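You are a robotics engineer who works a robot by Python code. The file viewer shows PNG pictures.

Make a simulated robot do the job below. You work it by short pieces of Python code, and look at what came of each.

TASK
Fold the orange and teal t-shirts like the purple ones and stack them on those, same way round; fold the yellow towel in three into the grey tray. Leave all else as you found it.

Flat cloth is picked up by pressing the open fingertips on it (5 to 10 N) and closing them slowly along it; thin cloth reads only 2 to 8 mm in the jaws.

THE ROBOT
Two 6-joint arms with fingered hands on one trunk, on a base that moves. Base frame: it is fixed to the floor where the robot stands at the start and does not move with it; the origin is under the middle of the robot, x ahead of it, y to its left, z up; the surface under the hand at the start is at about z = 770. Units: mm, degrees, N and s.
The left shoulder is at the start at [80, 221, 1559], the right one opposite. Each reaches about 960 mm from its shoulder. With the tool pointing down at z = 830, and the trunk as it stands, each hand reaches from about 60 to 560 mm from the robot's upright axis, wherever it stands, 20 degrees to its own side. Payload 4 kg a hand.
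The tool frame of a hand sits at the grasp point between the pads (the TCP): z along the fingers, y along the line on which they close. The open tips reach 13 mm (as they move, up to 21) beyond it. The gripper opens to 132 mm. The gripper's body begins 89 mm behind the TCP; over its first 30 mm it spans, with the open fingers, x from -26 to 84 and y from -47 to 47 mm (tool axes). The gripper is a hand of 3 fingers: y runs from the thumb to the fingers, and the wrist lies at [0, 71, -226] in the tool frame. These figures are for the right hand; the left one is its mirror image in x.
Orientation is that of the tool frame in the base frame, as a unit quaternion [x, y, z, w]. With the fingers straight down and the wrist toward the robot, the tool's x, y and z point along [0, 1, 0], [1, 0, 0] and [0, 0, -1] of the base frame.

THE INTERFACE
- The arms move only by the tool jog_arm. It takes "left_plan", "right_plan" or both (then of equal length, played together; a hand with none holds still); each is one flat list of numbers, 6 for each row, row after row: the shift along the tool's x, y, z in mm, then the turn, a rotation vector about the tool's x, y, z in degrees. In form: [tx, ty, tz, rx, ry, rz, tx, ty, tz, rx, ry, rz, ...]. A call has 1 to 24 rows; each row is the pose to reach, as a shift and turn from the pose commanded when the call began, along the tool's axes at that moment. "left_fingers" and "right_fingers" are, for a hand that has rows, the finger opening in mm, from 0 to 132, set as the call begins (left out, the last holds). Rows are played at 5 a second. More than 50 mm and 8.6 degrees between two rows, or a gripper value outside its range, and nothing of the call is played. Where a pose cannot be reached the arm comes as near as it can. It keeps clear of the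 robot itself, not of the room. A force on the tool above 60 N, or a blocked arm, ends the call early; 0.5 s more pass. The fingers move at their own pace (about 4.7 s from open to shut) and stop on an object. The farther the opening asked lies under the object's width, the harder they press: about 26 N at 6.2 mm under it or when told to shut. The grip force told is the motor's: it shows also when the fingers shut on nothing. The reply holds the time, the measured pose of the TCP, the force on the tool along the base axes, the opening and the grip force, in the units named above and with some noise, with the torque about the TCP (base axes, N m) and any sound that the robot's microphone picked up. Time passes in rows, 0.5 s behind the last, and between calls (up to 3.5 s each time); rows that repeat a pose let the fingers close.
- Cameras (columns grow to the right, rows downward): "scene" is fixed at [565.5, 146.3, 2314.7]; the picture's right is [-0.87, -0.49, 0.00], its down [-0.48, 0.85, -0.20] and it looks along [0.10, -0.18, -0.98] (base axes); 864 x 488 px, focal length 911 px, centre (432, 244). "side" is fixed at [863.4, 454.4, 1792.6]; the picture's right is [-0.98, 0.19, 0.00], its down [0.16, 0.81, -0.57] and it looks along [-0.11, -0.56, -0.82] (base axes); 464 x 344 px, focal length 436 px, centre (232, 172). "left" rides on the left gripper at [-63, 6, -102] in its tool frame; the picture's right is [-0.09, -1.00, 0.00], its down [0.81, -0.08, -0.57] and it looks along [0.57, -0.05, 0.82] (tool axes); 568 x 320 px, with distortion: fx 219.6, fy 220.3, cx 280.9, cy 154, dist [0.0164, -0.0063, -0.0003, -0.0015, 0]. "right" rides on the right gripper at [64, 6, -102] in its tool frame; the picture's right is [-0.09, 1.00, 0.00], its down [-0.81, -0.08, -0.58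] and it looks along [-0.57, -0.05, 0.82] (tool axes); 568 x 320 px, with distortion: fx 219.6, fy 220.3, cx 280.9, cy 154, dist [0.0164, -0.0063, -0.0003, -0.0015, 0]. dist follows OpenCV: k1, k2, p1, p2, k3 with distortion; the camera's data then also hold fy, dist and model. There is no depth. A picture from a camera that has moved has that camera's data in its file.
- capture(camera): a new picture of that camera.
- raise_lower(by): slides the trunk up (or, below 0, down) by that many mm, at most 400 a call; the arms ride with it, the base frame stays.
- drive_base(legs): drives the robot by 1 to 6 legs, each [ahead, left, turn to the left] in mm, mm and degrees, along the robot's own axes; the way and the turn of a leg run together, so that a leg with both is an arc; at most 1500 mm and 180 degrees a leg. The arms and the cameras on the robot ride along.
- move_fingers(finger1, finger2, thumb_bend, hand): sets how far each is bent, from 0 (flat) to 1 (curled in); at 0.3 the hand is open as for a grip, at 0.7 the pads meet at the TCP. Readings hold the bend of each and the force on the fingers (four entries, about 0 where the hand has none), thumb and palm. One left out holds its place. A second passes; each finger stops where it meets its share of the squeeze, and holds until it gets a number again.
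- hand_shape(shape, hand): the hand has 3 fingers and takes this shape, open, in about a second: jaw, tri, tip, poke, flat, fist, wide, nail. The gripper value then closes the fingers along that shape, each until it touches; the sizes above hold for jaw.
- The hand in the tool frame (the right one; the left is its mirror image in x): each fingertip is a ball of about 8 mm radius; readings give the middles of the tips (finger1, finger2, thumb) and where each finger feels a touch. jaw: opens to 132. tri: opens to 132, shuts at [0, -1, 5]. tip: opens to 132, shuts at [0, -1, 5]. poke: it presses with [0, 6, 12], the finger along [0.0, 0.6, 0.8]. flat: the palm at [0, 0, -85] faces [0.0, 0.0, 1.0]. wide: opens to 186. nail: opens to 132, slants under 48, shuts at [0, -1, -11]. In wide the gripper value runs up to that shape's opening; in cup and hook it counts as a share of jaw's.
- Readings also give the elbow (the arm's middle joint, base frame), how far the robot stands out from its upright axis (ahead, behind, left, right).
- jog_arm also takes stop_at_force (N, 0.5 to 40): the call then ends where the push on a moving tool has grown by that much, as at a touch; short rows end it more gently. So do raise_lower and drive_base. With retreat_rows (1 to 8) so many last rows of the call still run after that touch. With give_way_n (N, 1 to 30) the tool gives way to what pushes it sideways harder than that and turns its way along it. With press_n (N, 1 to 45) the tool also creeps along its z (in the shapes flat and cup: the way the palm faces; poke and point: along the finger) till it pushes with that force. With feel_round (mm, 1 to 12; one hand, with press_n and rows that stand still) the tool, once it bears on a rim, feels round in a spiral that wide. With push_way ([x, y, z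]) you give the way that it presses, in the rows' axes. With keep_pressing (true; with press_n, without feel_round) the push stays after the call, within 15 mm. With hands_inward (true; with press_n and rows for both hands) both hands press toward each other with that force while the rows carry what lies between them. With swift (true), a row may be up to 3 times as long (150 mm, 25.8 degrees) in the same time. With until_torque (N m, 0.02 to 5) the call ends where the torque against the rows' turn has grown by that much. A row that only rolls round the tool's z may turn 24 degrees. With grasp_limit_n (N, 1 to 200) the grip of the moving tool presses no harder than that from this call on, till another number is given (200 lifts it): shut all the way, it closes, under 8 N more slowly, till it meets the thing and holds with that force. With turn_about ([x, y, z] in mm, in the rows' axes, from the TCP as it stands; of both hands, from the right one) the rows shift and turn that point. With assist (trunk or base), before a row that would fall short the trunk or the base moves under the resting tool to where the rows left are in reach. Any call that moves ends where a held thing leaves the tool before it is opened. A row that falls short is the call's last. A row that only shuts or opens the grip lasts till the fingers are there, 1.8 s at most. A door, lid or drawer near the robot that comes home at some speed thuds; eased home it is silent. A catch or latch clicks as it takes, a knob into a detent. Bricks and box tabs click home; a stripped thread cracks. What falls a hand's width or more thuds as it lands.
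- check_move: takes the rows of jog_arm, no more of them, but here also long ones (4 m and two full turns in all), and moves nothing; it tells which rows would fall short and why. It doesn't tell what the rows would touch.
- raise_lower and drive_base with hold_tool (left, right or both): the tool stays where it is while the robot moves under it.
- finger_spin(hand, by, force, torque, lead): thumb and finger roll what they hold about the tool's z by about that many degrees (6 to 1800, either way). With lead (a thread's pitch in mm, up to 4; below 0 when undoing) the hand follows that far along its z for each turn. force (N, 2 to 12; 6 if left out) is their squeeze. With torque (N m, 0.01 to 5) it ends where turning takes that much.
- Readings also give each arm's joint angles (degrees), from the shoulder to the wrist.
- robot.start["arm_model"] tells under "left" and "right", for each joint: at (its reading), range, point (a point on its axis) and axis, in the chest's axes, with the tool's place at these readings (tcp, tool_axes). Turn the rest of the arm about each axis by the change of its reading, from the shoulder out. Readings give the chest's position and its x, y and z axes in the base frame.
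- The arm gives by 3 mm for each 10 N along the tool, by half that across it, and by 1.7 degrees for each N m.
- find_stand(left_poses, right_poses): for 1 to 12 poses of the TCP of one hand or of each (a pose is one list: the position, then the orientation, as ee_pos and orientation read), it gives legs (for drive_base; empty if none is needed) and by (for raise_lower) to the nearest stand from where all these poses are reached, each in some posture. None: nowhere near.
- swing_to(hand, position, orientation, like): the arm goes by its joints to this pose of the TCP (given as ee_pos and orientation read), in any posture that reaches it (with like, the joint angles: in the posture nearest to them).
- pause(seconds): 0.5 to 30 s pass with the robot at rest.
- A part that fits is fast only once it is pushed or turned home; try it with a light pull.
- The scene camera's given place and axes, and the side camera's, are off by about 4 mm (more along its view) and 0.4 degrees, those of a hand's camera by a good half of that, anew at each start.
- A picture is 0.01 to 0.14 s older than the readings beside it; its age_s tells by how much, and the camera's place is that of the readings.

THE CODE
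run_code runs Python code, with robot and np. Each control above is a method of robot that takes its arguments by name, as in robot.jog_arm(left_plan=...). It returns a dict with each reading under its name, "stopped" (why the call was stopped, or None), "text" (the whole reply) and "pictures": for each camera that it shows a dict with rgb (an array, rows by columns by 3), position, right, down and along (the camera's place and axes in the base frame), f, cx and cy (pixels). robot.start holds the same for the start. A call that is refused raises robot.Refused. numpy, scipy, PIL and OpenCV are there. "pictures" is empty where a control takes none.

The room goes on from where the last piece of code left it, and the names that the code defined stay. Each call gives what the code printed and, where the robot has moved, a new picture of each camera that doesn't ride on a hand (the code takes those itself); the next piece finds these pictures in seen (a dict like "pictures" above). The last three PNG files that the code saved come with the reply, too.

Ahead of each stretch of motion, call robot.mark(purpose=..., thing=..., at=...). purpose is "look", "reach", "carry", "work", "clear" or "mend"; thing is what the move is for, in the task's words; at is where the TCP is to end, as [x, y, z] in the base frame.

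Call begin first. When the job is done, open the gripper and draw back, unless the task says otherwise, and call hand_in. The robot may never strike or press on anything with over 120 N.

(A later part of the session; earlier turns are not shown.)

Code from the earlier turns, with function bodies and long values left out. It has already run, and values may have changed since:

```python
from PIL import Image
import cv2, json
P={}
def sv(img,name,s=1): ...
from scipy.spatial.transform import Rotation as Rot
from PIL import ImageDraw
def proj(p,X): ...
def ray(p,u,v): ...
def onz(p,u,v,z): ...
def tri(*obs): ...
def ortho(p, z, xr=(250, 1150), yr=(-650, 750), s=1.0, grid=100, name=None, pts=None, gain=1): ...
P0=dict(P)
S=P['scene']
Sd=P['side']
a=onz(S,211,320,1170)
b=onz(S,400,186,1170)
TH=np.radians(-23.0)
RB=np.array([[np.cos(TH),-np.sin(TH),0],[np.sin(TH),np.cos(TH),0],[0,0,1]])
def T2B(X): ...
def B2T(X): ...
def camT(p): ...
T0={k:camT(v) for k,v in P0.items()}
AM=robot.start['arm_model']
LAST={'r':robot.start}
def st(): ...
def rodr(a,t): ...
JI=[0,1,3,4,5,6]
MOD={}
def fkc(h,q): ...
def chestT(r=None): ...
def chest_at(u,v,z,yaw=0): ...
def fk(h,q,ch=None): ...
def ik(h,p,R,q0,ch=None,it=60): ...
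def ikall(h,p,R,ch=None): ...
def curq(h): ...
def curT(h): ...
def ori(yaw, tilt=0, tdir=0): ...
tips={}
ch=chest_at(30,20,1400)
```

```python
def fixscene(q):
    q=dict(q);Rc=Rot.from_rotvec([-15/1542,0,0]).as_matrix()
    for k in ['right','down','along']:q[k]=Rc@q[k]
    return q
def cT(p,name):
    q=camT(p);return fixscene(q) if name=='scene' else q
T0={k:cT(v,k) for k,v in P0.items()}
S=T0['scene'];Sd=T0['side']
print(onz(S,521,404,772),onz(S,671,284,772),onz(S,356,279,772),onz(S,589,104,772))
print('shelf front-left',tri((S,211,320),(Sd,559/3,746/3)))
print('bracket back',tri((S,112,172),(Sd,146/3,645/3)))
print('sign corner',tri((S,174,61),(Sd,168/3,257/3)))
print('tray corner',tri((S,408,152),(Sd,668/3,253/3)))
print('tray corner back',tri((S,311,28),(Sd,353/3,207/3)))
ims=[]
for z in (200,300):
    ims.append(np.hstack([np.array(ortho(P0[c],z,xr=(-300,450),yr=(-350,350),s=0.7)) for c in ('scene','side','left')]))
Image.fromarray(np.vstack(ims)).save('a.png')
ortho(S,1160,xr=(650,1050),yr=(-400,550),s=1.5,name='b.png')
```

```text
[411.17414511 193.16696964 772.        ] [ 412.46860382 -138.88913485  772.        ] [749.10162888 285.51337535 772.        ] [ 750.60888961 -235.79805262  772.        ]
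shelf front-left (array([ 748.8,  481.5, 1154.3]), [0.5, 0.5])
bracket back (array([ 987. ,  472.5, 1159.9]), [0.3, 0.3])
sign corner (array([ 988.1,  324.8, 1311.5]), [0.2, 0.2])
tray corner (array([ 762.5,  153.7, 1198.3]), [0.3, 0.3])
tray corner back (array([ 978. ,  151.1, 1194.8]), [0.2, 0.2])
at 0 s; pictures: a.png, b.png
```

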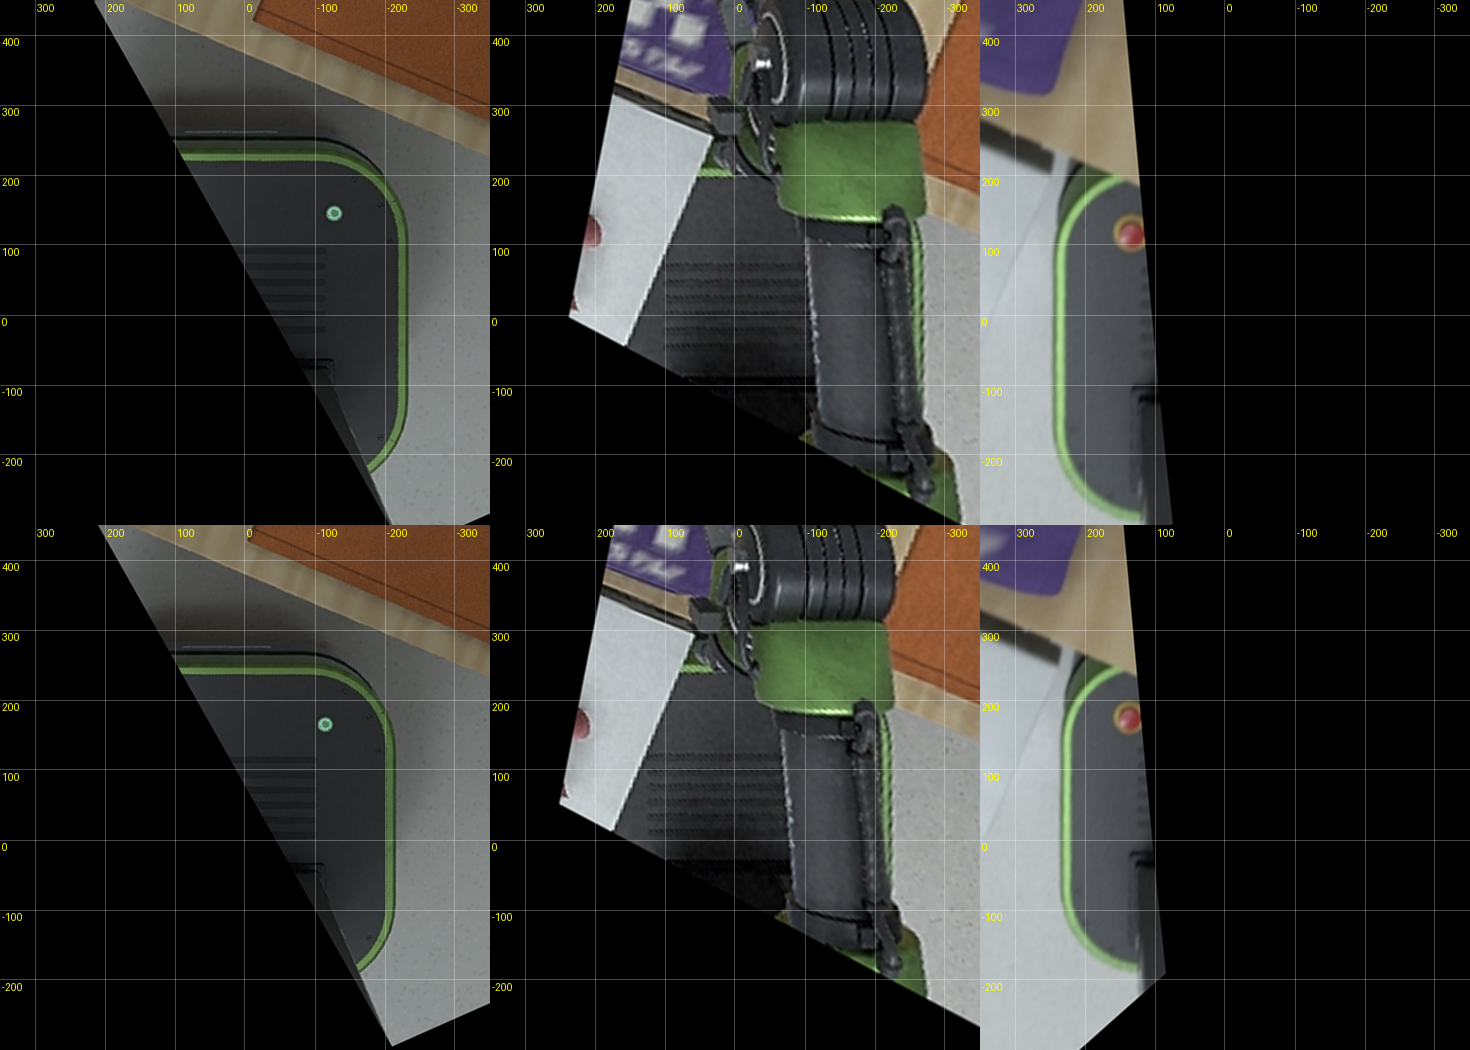

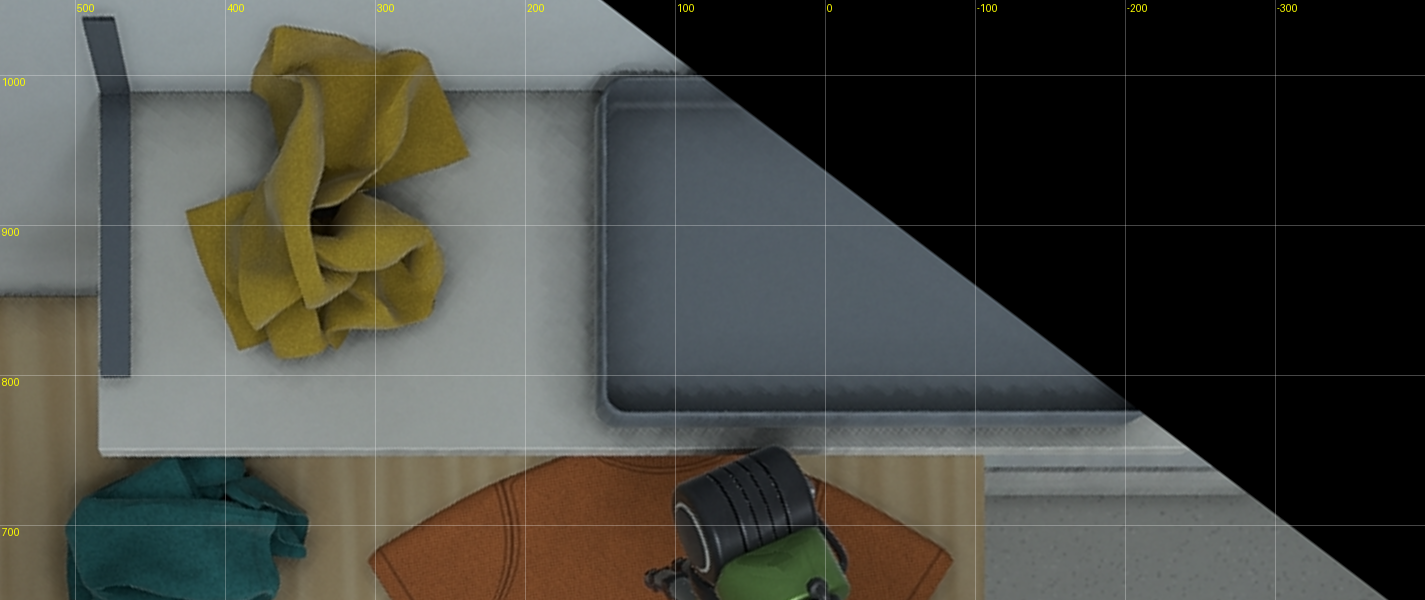

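```python
from scipy.spatial.transform import Slerp
from scipy.interpolate import PchipInterpolator
HS=('left','right')
def segd(a,b,c,d):
    t=np.linspace(0,1,9)[:,None];A=a+(b-a)*t;B=c+(d-c)*t
    return np.sqrt(((A[:,None]-B[None])**2).sum(-1)).min()
def caps(h,q,ch):
    p,R,pts,axs=fk(h,q,ch);sx=-1 if h=='left' else 1
    T=lambda *v:p+R@np.array(v,float)
    return [('upper',pts[1],pts[2],62),('fore',pts[2],pts[3],58),('fore2',pts[3],pts[4],45),('wrist',pts[4]-axs[4]*14,pts[4]+axs[4]*14,50),('hand',pts[4],T(0,0,-125),48),('cam',T(sx*30,6,-115),T(sx*66,6,-104),20),('fing',T(0,0,-85),T(0,0,-25),30)]
BOX={'shelf':((746,-600,1130),(990,486,1157)),'tray':((760,-330,1157),(990,155,1199)),'wall':((985,-2000,0),(1200,2000,2500)),'table':((376,-262,700),(985,930,770)),'counter':((-900,355,0),(370,930,830))}
def boxd(a,b,box):
    t=np.linspace(0,1,12)[:,None];A=a+(b-a)*t
    return np.linalg.norm(np.maximum(np.maximum(np.array(box[0])-A,A-np.array(box[1])),0),axis=1).min()
def simulate(paths,ch=None,q0=None,verbose=True):
    ch=ch or chestT();q={h:(q0[h] if q0 else curq(h)) for h in HS}
    n=max(len(v) for v in paths.values());worst={};emax={h:0 for h in HS};mar={h:(999,) for h in HS};jump={h:0 for h in HS}
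    for i in range(n):
        for h in paths:
            qn,e=ik(h,paths[h][i][0],paths[h][i][1],q[h],ch)
            if i>0: jump[h]=max(jump[h],np.abs(qn-q[h]).max())
            q[h]=qn;emax[h]=max(emax[h],e);rg=MOD[h]['rg'];m=np.minimum(qn-rg[:,0],rg[:,1]-qn)
            mar[h]=min(mar[h],(round(float(m.min())),int(m.argmin()),i))
        C={h:caps(h,q[h],ch) for h in HS}
        for h in HS:
            for nm,a,b,r in C[h]:
                for k,bx in BOX.items():
                    if nm=='fing' and k in('table','tray','shelf') and boxd(a,b,bx)>8: continue
                    d=boxd(a,b,bx)-r
                    if d<worst.get((h,k),(60,))[0]:worst[(h,k)]=(round(d),nm,i)
        for nm,a,b,r in C['left']:
            for n2,c,d,r2 in C['right']:
                dd=segd(a,b,c,d)-r-r2
                if dd<worst.get('arms',(80,))[0]:worst['arms']=(round(dd),nm,n2,i)
    if verbose: print(' rows',n,'ikerr',{h:round(emax[h],1) for h in paths},'margin',{h:mar[h] for h in paths},'jump',{h:round(jump[h]) for h in paths},'clear',worst,'qend',{h:q[h].round().astype(int).tolist() for h in paths})
    return q,emax,mar,worst
def mkpath(wps,step=40,astep=7,n=None,start=None,ease=True,ts=None):
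    # wps: {hand:[(pos,R),...]} equal counts; smooth curves from the present pose
    W={h:[(start[h] if start and h in start else curT(h))]+[(np.array(p,float),R) for p,R in w] for h,w in wps.items()}
    m=len(next(iter(W.values())));seg=np.zeros(m-1)
    for h,w in W.items():
        for i in range(m-1):
            seg[i]=max(seg[i],np.linalg.norm(w[i+1][0]-w[i][0])/step,np.degrees(Rot.from_matrix(w[i+1][1]@w[i][1].T).magnitude())/astep,1e-3)
    if ts is not None: seg=np.array(ts,float)
    t=np.r_[0,np.cumsum(seg)];N=n or max(1,int(np.ceil(t[-1]+(1.5 if ease else 0))))
    while True:
        if ease and N>2:
            w_=np.ones(N);w_[0]=w_[-1]=0.45
            if N>5:w_[1]=w_[-2]=0.8
        else:w_=np.ones(N)
        s=np.minimum(np.cumsum(w_)/w_.sum()*t[-1],t[-1]);out={};ok=True
        for h,w in W.items():
            ps=PchipInterpolator(t,np.array([x[0] for x in w]))(s);Rs=Slerp(t,Rot.from_matrix(np.array([x[1] for x in w])))(s).as_matrix()
            out[h]=list(zip(ps,Rs));pr=[w[0]]+out[h]
            for a,b in zip(pr[:-1],pr[1:]):
                if np.linalg.norm(a[0]-b[0])>48 or np.degrees(Rot.from_matrix(a[1]@b[1].T).magnitude())>8.2:ok=False
        if ok:return out
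        N+=1
def show(r=None):
    r=r or st()
    for h in HS:
        p,R=curT(h);print(h,'T',p.round(1),'z',R[:,2].round(2),'yaw',round(np.degrees(np.arctan2(R[1,1],R[0,1]))),'F',B2T(r[h+'_ft_force']).round(1),'gap',r[h+'_finger_gap'],'grip',r[h+'_gripper_force'],'ff',r[h+'_finger forces'],'tips',r[h+'_fingertips'],'q',curq(h).round().astype(int).tolist())
    print('t',r['time_s'],'chest',B2T(r['chest position']).round(),'head',r['robot x, y, heading'][2]+23,'stopped',r['stopped'])
def upd(r):
    m=dict(LAST['r']);m.update(r);LAST['r']=m
    if r.get('stopped'):print('STOP',r['stopped'])
    for l in r['text'].split('\n'):
        if any(w in l.lower() for w in('sound','heard','short','thud')):print('  !',l)
    return r
def rows(h,path):
    p0,R0=curT(h);o=[]
    for p,R in path:o+=list(R0.T@(p-p0))+list(Rot.from_matrix(R0.T@R).as_rotvec(degrees=True))
    return [round(float(x),2) for x in o]
def play(paths,fing=None,**kw):
    n=len(next(iter(paths.values())));k=int(np.ceil(n/24));ed=np.linspace(0,n,k+1).round().astype(int)
    for a,b in zip(ed[:-1],ed[1:]):
        args=dict(kw)
        for h in paths:
            args[h+'_plan']=rows(h,paths[h][a:b])
            if fing and h in fing and a==0:args[h+'_fingers']=fing[h]
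        r=upd(robot.jog_arm(**args))
        if r['stopped']:break
    return r
def hold(hands,n,fing=None,**kw):
    args=dict(kw)
    for h in hands:
        args[h+'_plan']=[0.]*6*n
        if fing and h in fing:args[h+'_fingers']=fing[h]
    return upd(robot.jog_arm(**args))
def mark(purpose,thing,at): robot.mark(purpose=purpose,thing=thing,at=[float(x) for x in T2B(at).round()])
def cap(c):
    r=robot.capture(camera=c);return cT(r['pictures'][c],c)
def tl(R,tilt,tdir):
    d=np.array([np.cos(np.radians(tdir)),np.sin(np.radians(tdir)),0]);return rodr(np.cross([0,0,-1.],d),np.radians(tilt))@R
def foldL():
    s={'left':(np.array([728,238,785.]),ori(90)),'right':(np.array([438,165,785.]),ori(-90))}
    w={'left':[((728,205,835),tl(ori(90,0),14,0)),((728,120,875),tl(ori(90,15,90),16,0)),((728,50,830),tl(ori(90,30,90),14,0)),((728,20,790),tl(ori(90,38,90),5,0))],
       'right':[((438,160,805),ori(-90)),((438,125,820),ori(-90,15,90)),((438,100,805),ori(-90,30,90)),((438,90,790),ori(-90,38,90))]}
    return s,w
s,w=foldL()
for u0 in (50,75):
 for cz in (1200,1250,1300,1350):
    ch=chest_at(u0+4,27,cz);q0={'left':ik('left',*s['left'],[0,20,60,40,-95,88],ch)[0],'right':ik('right',*s['right'],[0,20,60,40,-95,88],ch)[0]}
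    print(u0,cz,{h:q0[h].round().tolist() for h in HS});simulate(mkpath(w,start=s),ch,q0)
```

```text
50 1200 {'left': [6.0, 39.0, 70.0, 42.0, -108.0, 98.0], 'right': [-43.0, 13.0, 112.0, 28.0, -95.0, 143.0]}
 rows 10 ikerr {'left': 0.1, 'right': 0.2} margin {'left': (7, 4, 0), 'right': (17, 4, 2)} jump {'left': 12, 'right': 8} clear {('left', 'shelf'): (33, 'wrist', 4), 'arms': (-33, 'fore', 'hand', 6), ('left', 'tray'): (59, 'wrist', 4)} qend {'left': [-28, 51, 48, -1, -94, 118], 'right': [-16, -7, 120, 72, -80, 117]}
50 1250 {'left': [6.0, 38.0, 64.0, 41.0, -103.0, 93.0], 'right': [-43.0, 10.0, 107.0, 28.0, -88.0, 140.0]}
 rows 10 ikerr {'left': 0.1, 'right': 0.2} margin {'left': (12, 4, 0), 'right': (25, 4, 1)} jump {'left': 14, 'right': 9} clear {('left', 'shelf'): (34, 'wrist', 4), 'arms': (-18, 'fore', 'hand', 6), ('left', 'tray'): (59, 'wrist', 4)} qend {'left': [-28, 51, 39, -1, -85, 118], 'right': [-16, -9, 113, 74, -78, 108]}
50 1300 {'left': [6.0, 37.0, 56.0, 40.0, -97.0, 88.0], 'right': [-43.0, 7.0, 102.0, 29.0, -81.0, 136.0]}
 rows 10 ikerr {'left': 0.1, 'right': 0.2} margin {'left': (18, 2, 9), 'right': (32, 4, 1)} jump {'left': 19, 'right': 9} clear {('left', 'shelf'): (35, 'wrist', 5), 'arms': (0, 'fore', 'hand', 5), ('left', 'tray'): (60, 'wrist', 4)} qend {'left': [-28, 56, 20, -1, -71, 118], 'right': [-16, -9, 105, 76, -76, 100]}
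50 1350 {'left': [6.0, 39.0, 45.0, 40.0, -89.0, 82.0], 'right': [-43.0, 6.0, 95.0, 29.0, -74.0, 132.0]}
 rows 10 ikerr {'left': 21.3, 'right': 0.2} margin {'left': (8, 2, 8), 'right': (39, 4, 2)} jump {'left': 37, 'right': 9} clear {('left', 'shelf'): (35, 'wrist', 4), 'arms': (20, 'fore', 'hand', 4)} qend {'left': [-28, 58, 10, 0, -62, 118], 'right': [-16, -9, 97, 78, -74, 91]}
75 1200 {'left': [6.0, 35.0, 77.0, 43.0, -111.0, 100.0], 'right': [-45.0, 11.0, 116.0, 27.0, -95.0, 145.0]}
 rows 10 ikerr {'left': 0.1, 'right': 0.2} margin {'left': (5, 4, 0), 'right': (18, 4, 1)} jump {'left': 10, 'right': 8} clear {('left', 'counter'): (52, 'upper', 1), ('left', 'shelf'): (33, 'wrist', 4), 'arms': (-33, 'fore', 'hand', 6), ('left', 'tray'): (58, 'wrist', 4)} qend {'left': [-29, 46, 58, -1, -98, 119], 'right': [-17, -11, 124, 72, -79, 117]}
75 1250 {'left': [6.0, 33.0, 72.0, 41.0, -105.0, 95.0], 'right': [-45.0, 7.0, 111.0, 27.0, -87.0, 142.0]}
 rows 10 ikerr {'left': 0.1, 'right': 0.2} margin {'left': (10, 4, 0), 'right': (24, 2, 5)} jump {'left': 12, 'right': 9} clear {('left', 'shelf'): (34, 'wrist', 4), 'arms': (-21, 'fore', 'hand', 6), ('left', 'tray'): (59, 'wrist', 4)} qend {'left': [-29, 45, 51, -1, -91, 119], 'right': [-17, -12, 117, 74, -77, 108]}
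75 1300 {'left': [6.0, 32.0, 65.0, 40.0, -99.0, 90.0], 'right': [-45.0, 5.0, 105.0, 27.0, -80.0, 138.0]}
 rows 10 ikerr {'left': 0.1, 'right': 0.2} margin {'left': (15, 4, 0), 'right': (30, 2, 5)} jump {'left': 14, 'right': 9} clear {('left', 'shelf'): (34, 'wrist', 4), 'arms': (-4, 'fore', 'hand', 5), ('left', 'tray'): (60, 'wrist', 4)} qend {'left': [-29, 46, 40, -1, -81, 119], 'right': [-17, -13, 109, 76, -74, 100]}
75 1350 {'left': [6.0, 33.0, 55.0, 40.0, -93.0, 84.0], 'right': [-45.0, 4.0, 98.0, 28.0, -73.0, 134.0]}
 rows 10 ikerr {'left': 0.3, 'right': 0.2} margin {'left': (10, 2, 9), 'right': (37, 5, 1)} jump {'left': 26, 'right': 10} clear {('left', 'shelf'): (35, 'wrist', 5), 'arms': (15, 'fore', 'hand', 4)} qend {'left': [-29, 56, 12, -1, -63, 119], 'right': [-17, -12, 100, 78, -72, 91]}
at 0 s; pictures: none, as the robot has not moved
```

```python
def foldL(yw=-105):
    s={'right':(np.array([722,228,785.]),ori(yw)),'left':(np.array([438,165,785.]),ori(90))}
    w={'right':[((722,200,835),tl(ori(yw,0),10,0)),((722,120,875),tl(ori(-100,15,90),12,0)),((722,55,830),tl(ori(-95,30,90),8,0)),((722,30,790),ori(-90,38,90))],
       'left':[((438,160,805),ori(90)),((438,125,820),ori(90,15,90)),((438,100,805),ori(90,30,90)),((438,90,790),ori(90,38,90))]}
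    return s,w
s,w=foldL()
for u0,v0,hd in ((75,27,0),(40,20,23)):
 for cz in (1200,1250,1300,1350):
    ch=chest_at(u0+4,v0,cz,hd);q0={'left':ik('left',*s['left'],[0,20,60,40,-95,88],ch)[0],'right':ik('right',*s['right'],[0,20,60,40,-95,88],ch)[0]}
    print(u0,hd,cz,{h:q0[h].round().tolist() for h in HS});simulate(mkpath(w,start=s),ch,q0)
```

```text
75 0 1200 {'left': [-2.0, -7.0, 136.0, 46.0, -115.0, 119.0], 'right': [-33.0, 50.0, 50.0, 27.0, -71.0, 135.0]}
 rows 9 ikerr {'right': 0.1, 'left': 67.1} margin {'right': (26, 4, 8), 'left': (0, 4, 0)} jump {'right': 12, 'left': 8} clear {('left', 'counter'): (45, 'upper', 0), 'arms': (40, 'hand', 'fore', 1), ('right', 'shelf'): (46, 'wrist', 3), ('right', 'table'): (54, 'fore', 8)} qend {'right': [-3, 31, 69, 78, -89, 101], 'left': [-40, 7, 122, 2, -115, 132]}
75 0 1250 {'left': [-2.0, -11.0, 130.0, 43.0, -111.0, 112.0], 'right': [-33.0, 50.0, 42.0, 29.0, -63.0, 131.0]}
 rows 9 ikerr {'right': 0.1, 'left': 15.7} margin {'right': (27, 4, 8), 'left': (0, 4, 3)} jump {'right': 13, 'left': 8} clear {('left', 'counter'): (52, 'upper', 2), 'arms': (56, 'hand', 'fore', 1), ('right', 'shelf'): (47, 'wrist', 3)} qend {'right': [-3, 31, 61, 78, -88, 93], 'left': [-40, 3, 116, 2, -115, 131]}
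75 0 1300 {'left': [-2.0, -13.0, 124.0, 41.0, -104.0, 105.0], 'right': [-33.0, 53.0, 27.0, 33.0, -53.0, 124.0]}
 rows 9 ikerr {'right': 0.1, 'left': 0.2} margin {'right': (29, 4, 8), 'left': (6, 4, 5)} jump {'right': 16, 'left': 8} clear {('right', 'shelf'): (48, 'wrist', 3), 'arms': (70, 'wrist', 'fore', 8)} qend {'right': [-3, 33, 50, 78, -86, 83], 'left': [-40, 0, 110, 2, -109, 131]}
75 0 1350 {'left': [-2.0, -15.0, 116.0, 40.0, -97.0, 99.0], 'right': [-33.0, 50.0, 26.0, 34.0, -48.0, 122.0]}
 rows 9 ikerr {'right': 0.3, 'left': 0.2} margin {'right': (23, 2, 0), 'left': (14, 4, 6)} jump {'right': 25, 'left': 8} clear {('right', 'shelf'): (48, 'wrist', 3), 'arms': (72, 'wrist', 'fore', 8)} qend {'right': [-3, 38, 31, 80, -83, 70], 'left': [-40, -1, 104, 2, -101, 131]}
40 23 1200 {'left': [-25.0, 11.0, 114.0, 45.0, -115.0, 116.0], 'right': [-9.0, 38.0, 72.0, 27.0, -80.0, 139.0]}
 rows 9 ikerr {'right': 0.1, 'left': 38.7} margin {'right': (21, 4, 8), 'left': (0, 4, 0)} jump {'right': 11, 'left': 8} clear {('left', 'counter'): (46, 'upper', 0), 'arms': (35, 'hand', 'fore', 1), ('right', 'shelf'): (46, 'wrist', 3), ('right', 'table'): (35, 'upper', 6)} qend {'right': [24, 23, 82, 79, -94, 105], 'left': [-54, 21, 101, 2, -115, 122]}
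40 23 1250 {'left': [-25.0, 8.0, 109.0, 43.0, -109.0, 110.0], 'right': [-9.0, 36.0, 67.0, 27.0, -73.0, 136.0]}
 rows 9 ikerr {'right': 0.1, 'left': 0.3} margin {'right': (22, 4, 8), 'left': (0, 4, 4)} jump {'right': 11, 'left': 8} clear {('left', 'counter'): (58, 'upper', 0), 'arms': (43, 'hand', 'fore', 1), ('right', 'shelf'): (47, 'wrist', 3)} qend {'right': [24, 22, 75, 78, -93, 97], 'left': [-54, 18, 96, 2, -113, 122]}
40 23 1300 {'left': [-25.0, 6.0, 104.0, 41.0, -103.0, 105.0], 'right': [-9.0, 36.0, 59.0, 29.0, -66.0, 132.0]}
 rows 9 ikerr {'right': 0.1, 'left': 0.2} margin {'right': (24, 4, 8), 'left': (8, 4, 3)} jump {'right': 11, 'left': 7} clear {'arms': (53, 'hand', 'fore', 1), ('right', 'shelf'): (48, 'wrist', 3)} qend {'right': [24, 23, 65, 78, -91, 88], 'left': [-54, 16, 90, 2, -105, 121]}
40 23 1350 {'left': [-25.0, 5.0, 97.0, 40.0, -97.0, 99.0], 'right': [-9.0, 37.0, 49.0, 31.0, -58.0, 127.0]}
 rows 9 ikerr {'right': 0.1, 'left': 0.2} margin {'right': (26, 4, 8), 'left': (15, 4, 2)} jump {'right': 13, 'left': 7} clear {'arms': (45, 'wrist', 'fore', 8), ('right', 'shelf'): (48, 'wrist', 3)} qend {'right': [24, 25, 53, 78, -89, 79], 'left': [-54, 15, 83, 2, -97, 121]}
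at 0 s; pictures: none, as the robot has not moved
```

```python
pa=mkpath({'left':[((440,260,925),ori(90))],'right':[((620,60,925),ori(-90))]})
q,_,_,_=simulate(pa)
for ch in (chest_at(40,13,1430,12),chest_at(76,27,1430,0),chest_at(76,27,1295,0),chest_at(5,2,1295,23)):
    simulate({h:pa[h][-1:] for h in HS},ch,q)
print(robot.check_move(left_plan=rows('left',pa['left']),right_plan=rows('right',pa['right']))['text'][:600])
```

```text
rows 18 ikerr {'left': 11.1, 'right': 0.2} margin {'left': (0, 4, 0), 'right': (1, 4, 0)} jump {'left': 5, 'right': 7} clear {('right', 'shelf'): (-14, 'wrist', 2), ('right', 'tray'): (-1, 'wrist', 1)} qend {'left': [-11, 13, 75, 39, -96, 79], 'right': [4, 18, 68, 39, -75, 102]}
 rows 1 ikerr {'left': 0.0, 'right': 0.1} margin {'left': (0, 4, 0), 'right': (25, 4, 0)} jump {'left': 0, 'right': 0} clear {} qend {'left': [1, 2, 110, 44, -115, 95], 'right': [-9, 18, 88, 37, -90, 117]}
 rows 1 ikerr {'left': 11.5, 'right': 0.0} margin {'left': (0, 4, 0), 'right': (26, 4, 0)} jump {'left': 0, 'right': 0} clear {} qend {'left': [16, -10, 123, 44, -115, 93], 'right': [-21, 20, 86, 37, -89, 117]}
 rows 1 ikerr {'left': 107.6, 'right': 0.0} margin {'left': (0, 4, 0), 'right': (10, 4, 0)} jump {'left': 0, 'right': 0} clear {} qend {'left': [18, 2, 138, 61, -115, 120], 'right': [-21, 27, 99, 38, -105, 129]}
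 rows 1 ikerr {'left': 61.0, 'right': 0.1} margin {'left': (0, 4, 0), 'right': (8, 4, 0)} jump {'left': 0, 'right': 0} clear {} qend {'left': [-11, 22, 108, 52, -115, 111], 'right': [4, 25, 103, 39, -107, 128]}
left hand would fall short: row 2, 3, 4, 5, 6, 7, 8, 9, 10 (row 2: joint 5 at its end (1 is at the shoulder); short by 8.0 mm and 3.0 degrees; another posture of the arm reaches the last pose; with assist the robot looks for a place from which the rows are in reach)
left fingertips at the last pose, as now bent (base frame): [[545.0, 131.0, 921.0], [523.0, 140.0, 921.0], [475.0, -2.0, 922.0]]
right fingertips at the last pose, as now bent (base frame): [[574.0, -260.0, 921.0], [552.0, -250.0, 921.0], [622.0, -118.0, 922.0]]
at 0 s; pictures: scene, side
```

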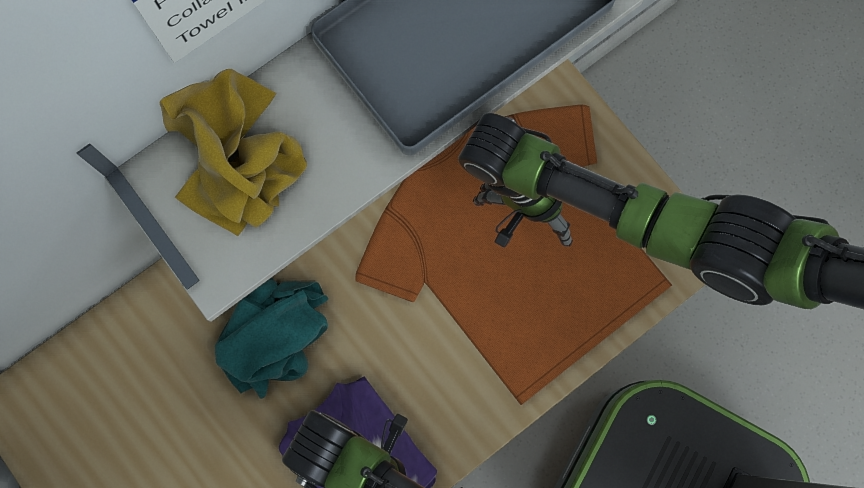

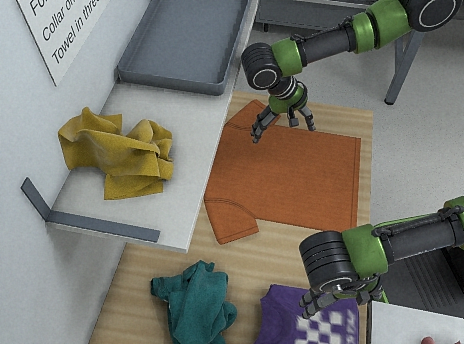

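```python
pa=mkpath({'left':[((462,400,925),ori(40,10,10)),((440,210,850),ori(90,10,0))],'right':[((615,38,925),ori(5,10,0)),((630,120,880),ori(-100,12,0))]})
q,_,_,_=simulate(pa)
for ch in (chest_at(40,13,1559,12),chest_at(76,27,1559,0),chest_at(76,27,1430,0),chest_at(76,27,1295,0)):
    simulate({h:pa[h][-1:] for h in HS},ch,q)
for i in range(5):
    qq,_=ik('right',*pa['right'][i],curq('right'));print([round(boxd(a,b,BOX['shelf'])-r) for n,a,b,r in caps('right',qq,chestT())])
print([round(boxd(a,b,BOX['shelf'])-r) for n,a,b,r in caps('right',curq('right'),chestT())])
print(robot.check_move(left_plan=rows('left',pa['left']),right_plan=rows('right',pa['right']))['text'][:600])
```

```text
rows 20 ikerr {'left': 0.3, 'right': 2.0} margin {'left': (0, 4, 0), 'right': (0, 4, 0)} jump {'left': 7, 'right': 8} clear {('right', 'shelf'): (-3, 'wrist', 0), ('right', 'tray'): (10, 'wrist', 0)} qend {'left': [-17, 9, 67, 42, -76, 69], 'right': [-5, 16, 61, 36, -47, 106]}
 rows 1 ikerr {'left': 0.0, 'right': 0.0} margin {'left': (38, 4, 0), 'right': (56, 2, 0)} jump {'left': 0, 'right': 0} clear {} qend {'left': [-6, -4, 82, 42, -77, 71], 'right': [-18, 18, 58, 36, -45, 107]}
 rows 1 ikerr {'left': 0.0, 'right': 0.0} margin {'left': (38, 4, 0), 'right': (53, 2, 0)} jump {'left': 0, 'right': 0} clear {} qend {'left': [8, -17, 93, 42, -77, 69], 'right': [-30, 20, 55, 36, -44, 107]}
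 rows 1 ikerr {'left': 0.0, 'right': 0.0} margin {'left': (22, 4, 0), 'right': (50, 5, 0)} jump {'left': 0, 'right': 0} clear {} qend {'left': [7, -20, 117, 41, -93, 83], 'right': [-30, 16, 83, 27, -65, 122]}
 rows 1 ikerr {'left': 0.1, 'right': 0.0} margin {'left': (4, 4, 0), 'right': (31, 4, 0)} jump {'left': 0, 'right': 0} clear {} qend {'left': [7, -15, 137, 45, -111, 100], 'right': [-30, 21, 99, 25, -84, 131]}
[309, 209, 7, -3, 4, 121, 125]
[324, 225, 24, 13, 21, 133, 137]
[342, 244, 44, 33, 41, 147, 152]
[353, 255, 56, 46, 53, 153, 160]
[354, 256, 56, 46, 53, 152, 163]
[306, 205, 3, -7, 0, 116, 119]
right hand would fall short: row 2 (row 2: joint 5 at its end (1 is at the shoulder); short by 10.0 mm and 5.0 degrees; another posture of the arm reaches the last pose; with assist the robot looks for a place from which the rows are in reach)
left fingertips at the last pose, as now bent (base frame): [[526.0, 85.0, 848.0], [504.0, 94.0, 844.0], [457.0, -48.0, 847.0]]
right fingertips at the last pose, as now bent (base frame): [[596.0, -205.0, 876.0], [576.0, -192.0, 871.0], [666.0, -73.0, 880.0]]
at 0 s; pictures: scene, side
```

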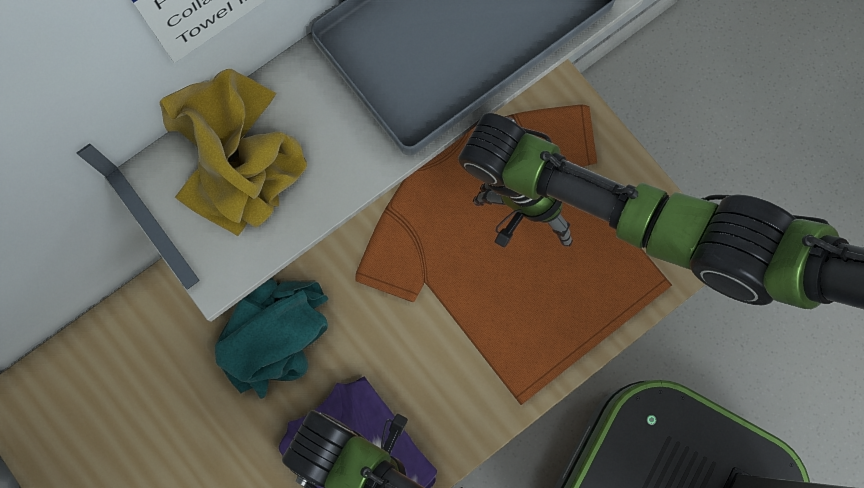

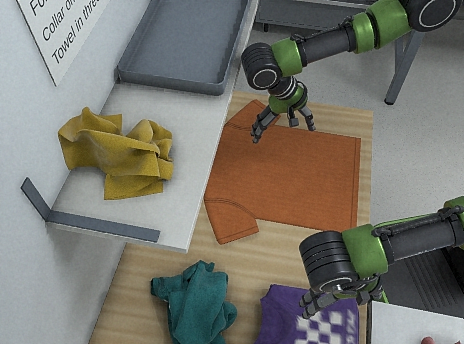

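```python
pa=mkpath({'left':[((462,400,925),ori(40,10,10)),((445,210,850),ori(90,10,0))],'right':[((630,38,930),ori(5,13,5)),((630,120,880),ori(-100,12,0))]})
simulate(pa)
t=robot.check_move(left_plan=rows('left',pa['left']),right_plan=rows('right',pa['right']))['text'];print(t[:200])
if 'fall short' not in t or 'no row' in t:
    mark('reach','orange t-shirt',(715,225,785))
    r=play(pa,fing={'left':36,'right':40});show()
    def leg_to(u,v,hd):
        x,y,h0=st()['robot x, y, heading'];d=T2B((u,v,0))[:2]-np.array([x,y]);th=hd-(h0+23)
        a=np.radians(h0+th/2);Rm=np.array([[np.cos(a),np.sin(a)],[-np.sin(a),np.cos(a)]]);d=Rm@d/np.sinc(th/360)
        return [round(float(d[0]),1),round(float(d[1]),1),round(float(th),1)]
    print(leg_to(70,27,0))
    if not r['stopped']:
        r=upd(robot.drive_base(legs=[leg_to(70,27,0)],hold_tool='both'));show();print(r['text'][:300]);print(st()['stands out'])
```

```text
rows 20 ikerr {'left': 0.3, 'right': 0.3} margin {'left': (0, 4, 0), 'right': (0, 4, 0)} jump {'left': 7, 'right': 8} clear {('right', 'shelf'): (-5, 'wrist', 0), ('right', 'tray'): (8, 'wrist', 0)} qend {'left': [-17, 10, 66, 42, -76, 69], 'right': [-5, 16, 61, 36, -47, 106]}
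every row is in reach
left fingertips at the last pose, as now bent (base frame): [[531.0, 83.0, 848.0], [509.0, 92.0, 844.0], [461.0, -50.0, 847.0]]
right fingertips at the last pose, as now bent (ba
left T [443.6 209.6 850.7] z [ 0.18 -0.   -0.98] yaw 90 F [-0.1 -0.1 -0.4] gap 35.4 grip 0.1 ff [0.1, 0.1, 0.1, 0.1, 0.1, 0.0] tips [[-11.6, 26.1, 4.9], [12.4, 26.8, 5.5], [0.1, -27.0, 4.3]] q [-17, 9, 67, 42, -76, 69]
right T [628.2 119.1 880.8] z [ 0.21  0.   -0.98] yaw -100 F [ 0.1  0.3 -0.7] gap 40.1 grip 0.1 ff [0.1, 0.0, 0.0, 0.0, 0.0, 0.1] tips [[11.8, 27.8, 5.6], [-12.3, 27.2, 5.0], [0.7, -29.2, 4.7]] q [-5, 15, 63, 36, -48, 107]
t 5.2 chest [4.000e+00 1.000e+00 1.558e+03] head 23.1 stopped None
[72.5, 12.0, -23.1]
left T [442.8 208.3 851.1] z [ 0.17 -0.   -0.98] yaw 90 F [ 0.5 -0.4 -0.4] gap 35.4 grip 0.2 ff [0.1, 0.1, 0.1, 0.1, 0.1, 0.1] tips [[-11.6, 26.1, 4.9], [12.4, 26.8, 5.5], [0.1, -27.0, 4.3]] q [8, -16, 93, 42, -77, 69]
right T [627.4 117.1 881.6] z [ 0.21 -0.   -0.98] yaw -100 F [ 0.3  0.  -0.4] gap 40.1 grip 0.1 ff [0.0, 0.1, 0.0, 0.1, 0.0, 0.1] tips [[11.8, 27.8, 5.6], [-12.3, 27.2, 5.0], [0.7, -29.2, 4.7]] q [-30, 20, 57, 35, -45, 108]
t 9.1 chest [  70.   27. 1558.] head -0.10000000000000142 stopped None
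time_s: 9.1
left_ee_pos: [489.0, 18.7, 851.1]
left_orientation: [0.201, 0.976, -0.018, 0.086]
left_ft_force: [0.3, -0.6, -0.4]
left_moment: [0.07, 0.06, -0.03]
left_finger_gap: 35.4
left_gripper_force: 0.2
left_shape: jaw
left_bend: [0.59, 0.59, 0.59]
left_finger forces: [0.1, 0.1, 0.1, 0.1, 0.1, 0.
[620.0, 290.0, 320.0, 320.0]
at 9 s; pictures: scene, side
```

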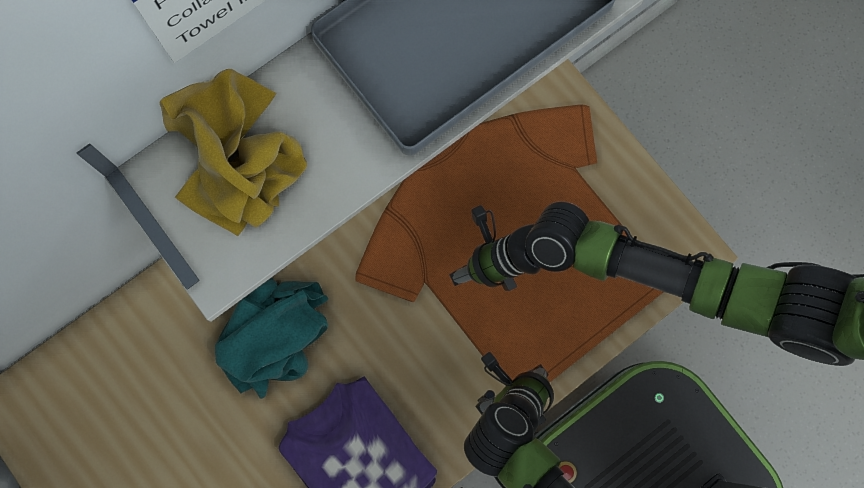

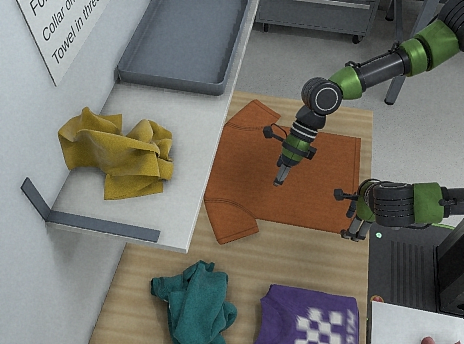

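```python
r=upd(robot.raise_lower(by=-250,hold_tool='both'));show()
C={c:cap(c) for c in ('scene','side','left','right')}
ortho(C['scene'],772,xr=(330,900),yr=(-300,650),s=1.5,name='a.png',grid=50)
sv(np.vstack([C['left']['rgb'],C['right']['rgb']]),'h.png',2)
ortho(C['side'],790,xr=(350,700),yr=(300,600),s=3,name='b.png',grid=50)
```

```text
left T [443.1 208.2 851.3] z [ 0.17 -0.   -0.98] yaw 90 F [-0.5 -0.  -0.4] gap 35.4 grip 0.2 ff [0.0, 0.0, 0.0, 0.1, 0.0, 0.0] tips [[-11.6, 26.1, 4.9], [12.4, 26.8, 5.5], [0.1, -27.0, 4.3]] q [8, -15, 135, 44, -109, 98]
right T [627.4 117.2 882. ] z [ 0.21 -0.   -0.98] yaw -100 F [ 0.4  0.3 -0.6] gap 40.1 grip 0.1 ff [0.1, 0.0, 0.0, 0.0, 0.0, 0.0] tips [[11.8, 27.8, 5.6], [-12.3, 27.2, 5.0], [0.7, -29.2, 4.7]] q [-30, 20, 98, 24, -82, 131]
t 13.4 chest [  70.   27. 1309.] head -0.10000000000000142 stopped None
at 13 s; pictures: scene, side, a.png, h.png, b.png
```

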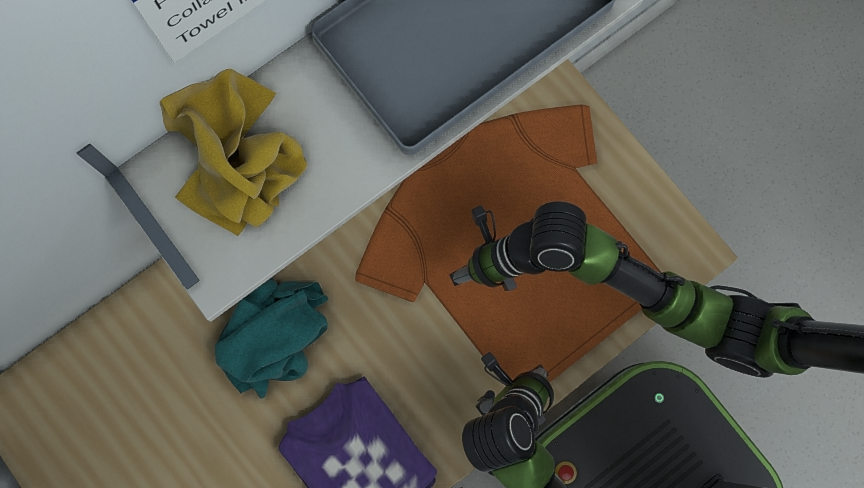

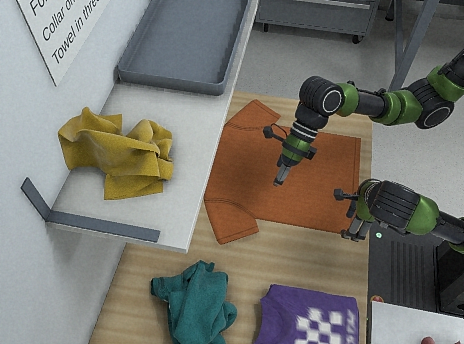

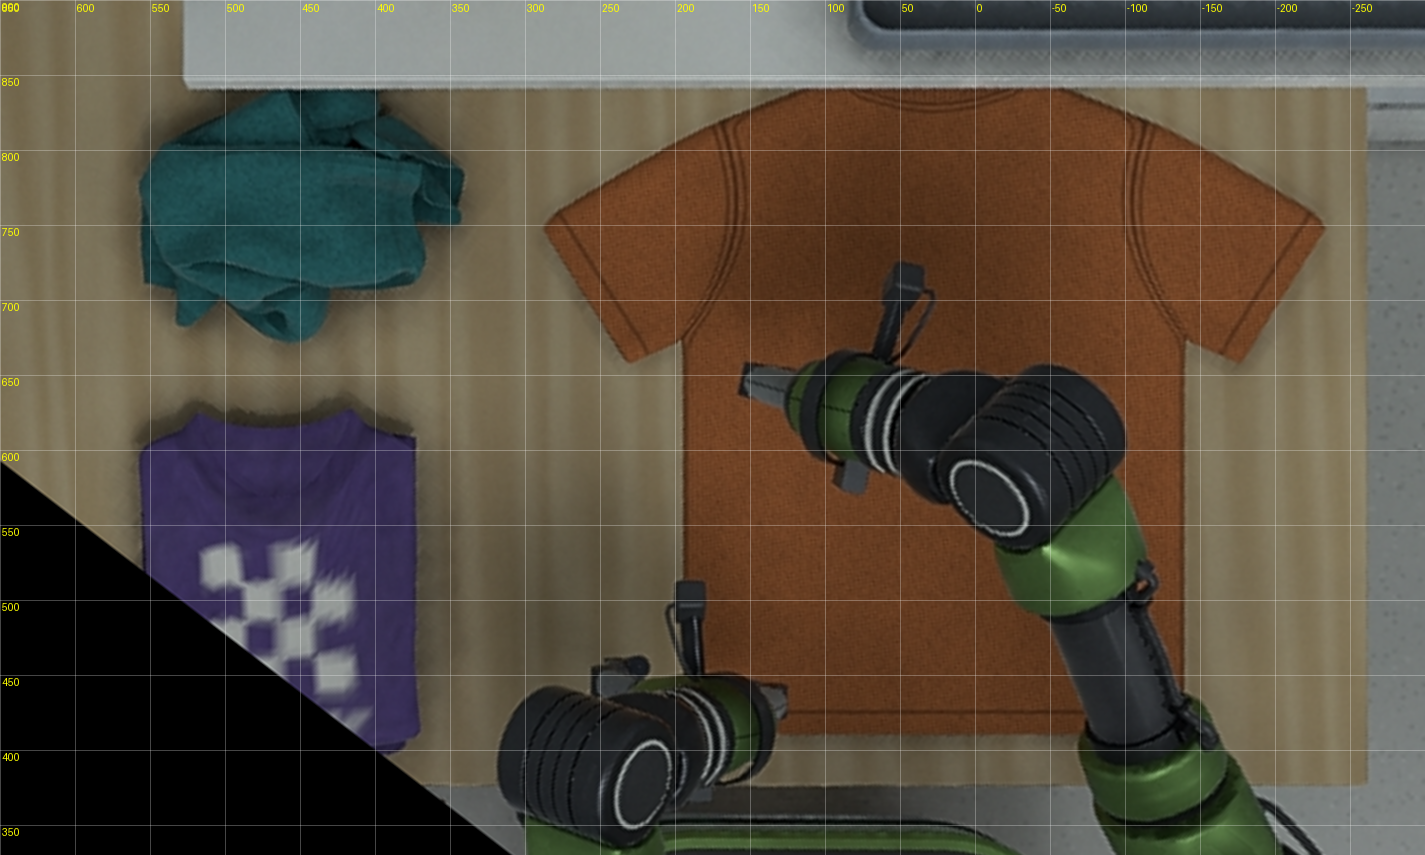

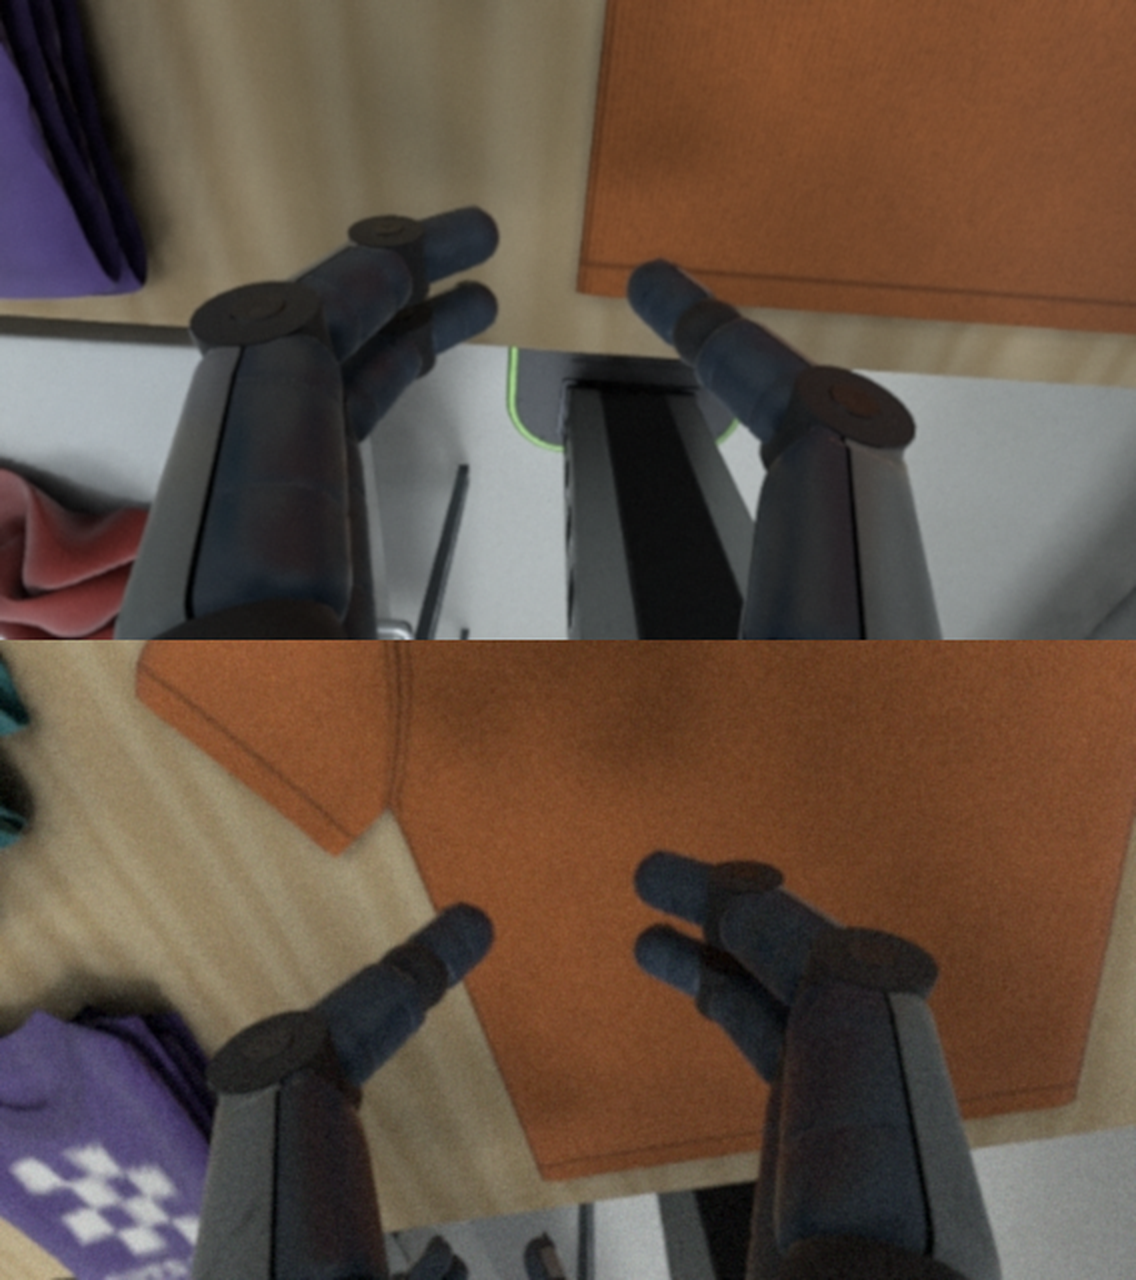

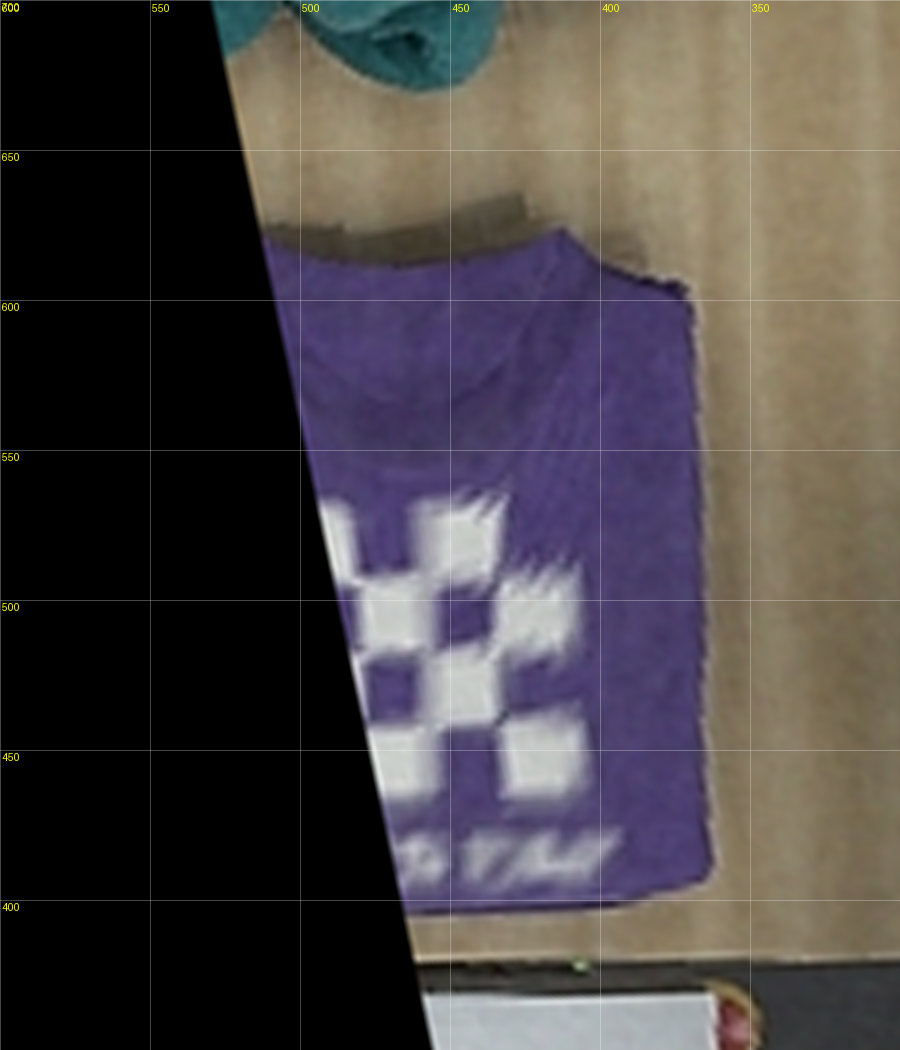

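```python
def intool(h,p,u,v,x):
    P_,R=curT(h);o=R.T@(p['position']-P_);d=R.T@ray(p,u,v);return (o+d*(x-o[0])/d[0]).round()
L=C['left']
for n,u,v,x in (('tip',474,232,-12),('dip',390,231,-21),('pip',258,316,-23),('ttip',655,288,0),('tdip',705,333,-8),('tpip',855,407,-12),('mcp',260,640,-24)):print(n,intool('left',L,u/2,v/2,x))
print('hem corner',onz(L,578/2,293/2,772),onz(C['right'],540/2,(1178-640)/2,772),tri((L,578/2,293/2),(C['right'],540/2,(1178-640)/2)))
print('sleeve low',onz(C['right'],338/2,(855-640)/2,772),'tip',onz(C['right'],136/2,(690-640)/2,772))
print('purple collar peak',tri((C['right'],38/2,(1010-640)/2),(C['scene'],337,383),(C['side'],269,285)))
```

```text
tip [-12.  24.   4.]
dip [-21.  38. -17.]
pip [-23.  46. -51.]
ttip [  0. -26.   3.]
tdip [ -8. -30. -27.]
tpip [-12. -49. -50.]
mcp [-24.  24. -90.]
hem corner [407.65379631 196.10392325 772.        ] [406.1676932  199.93335117 772.        ] (array([410.2, 197.4, 776.3]), [1.1, 1.1])
sleeve low [654.39403868 236.49716134 772.        ] tip [746.5197192  292.60740804 772.        ]
purple collar peak (array([617.9, 399.8, 820.2]), [8.7, 14.8, 16.0])
at 13 s; pictures: none, as the robot has not moved
```

```python
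for pr,yw,tt in (((722,240),-100,3),((718,236),-103,4),((712,232),-103,3)):
    pa=mkpath({'left':[((438,175,815),ori(90,3,0)),((438,170,794),ori(90))],'right':[((pr[0]-15,pr[1]-15,820),ori(yw,6,0)),((*pr,794),ori(yw,tt,yw+90))]})
    simulate(pa)
    print(robot.check_move(left_plan=rows('left',pa['left']),right_plan=rows('right',pa['right']))['text'][:300])
```

```text
rows 7 ikerr {'left': 0.3, 'right': 15.6} margin {'left': (6, 4, 0), 'right': (12, 2, 6)} jump {'left': 3, 'right': 20} clear {'arms': (75, 'hand', 'fore', 4)} qend {'left': [-1, -12, 123, 42, -105, 105], 'right': [-34, 60, 14, 35, -48, 115]}
every row is in reach
left fingertips at the last pose, as now bent (base frame): [[491.0, 4.0, 789.0], [468.0, 13.0, 788.0], [459.0, -40.0, 789.0]]
right fingertips at the last pose, as now bent (base frame): [[754.0, -92.0, 789.0], [734.0, -79.0, 788.0], [775.0, -38.0, 789.0]]
 rows 6 ikerr {'left': 0.2, 'right': 0.2} margin {'left': (6, 4, 0), 'right': (24, 2, 5)} jump {'left': 3, 'right': 16} clear {'arms': (75, 'hand', 'fore', 3)} qend {'left': [-1, -12, 123, 42, -105, 105], 'right': [-34, 54, 26, 31, -50, 122]}
every row is in reach
left fingertips at the last pose, as now bent (base frame): [[491.0, 4.0, 789.0], [468.0, 13.0, 788.0], [459.0, -40.0, 789.0]]
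right fingertips at the last pose, as now bent (base frame): [[747.0, -94.0, 789.0], [728.0, -80.0, 788.0], [771.0, -41.0, 789.0]]
 rows 6 ikerr {'left': 0.2, 'right': 0.3} margin {'left': (6, 4, 0), 'right': (29, 2, 5)} jump {'left': 3, 'right': 15} clear {'arms': (75, 'hand', 'fore', 3)} qend {'left': [-1, -12, 123, 42, -105, 105], 'right': [-34, 51, 31, 31, -53, 123]}
every row is in reach
left fingertips at the last pose, as now bent (base frame): [[491.0, 4.0, 789.0], [468.0, 13.0, 788.0], [459.0, -40.0, 789.0]]
right fingertips at the last pose, as now bent (base frame): [[740.0, -95.0, 789.0], [720.0, -81.0, 788.0], [764.0, -42.0, 789.0]]
at 13 s; pictures: scene, side
```

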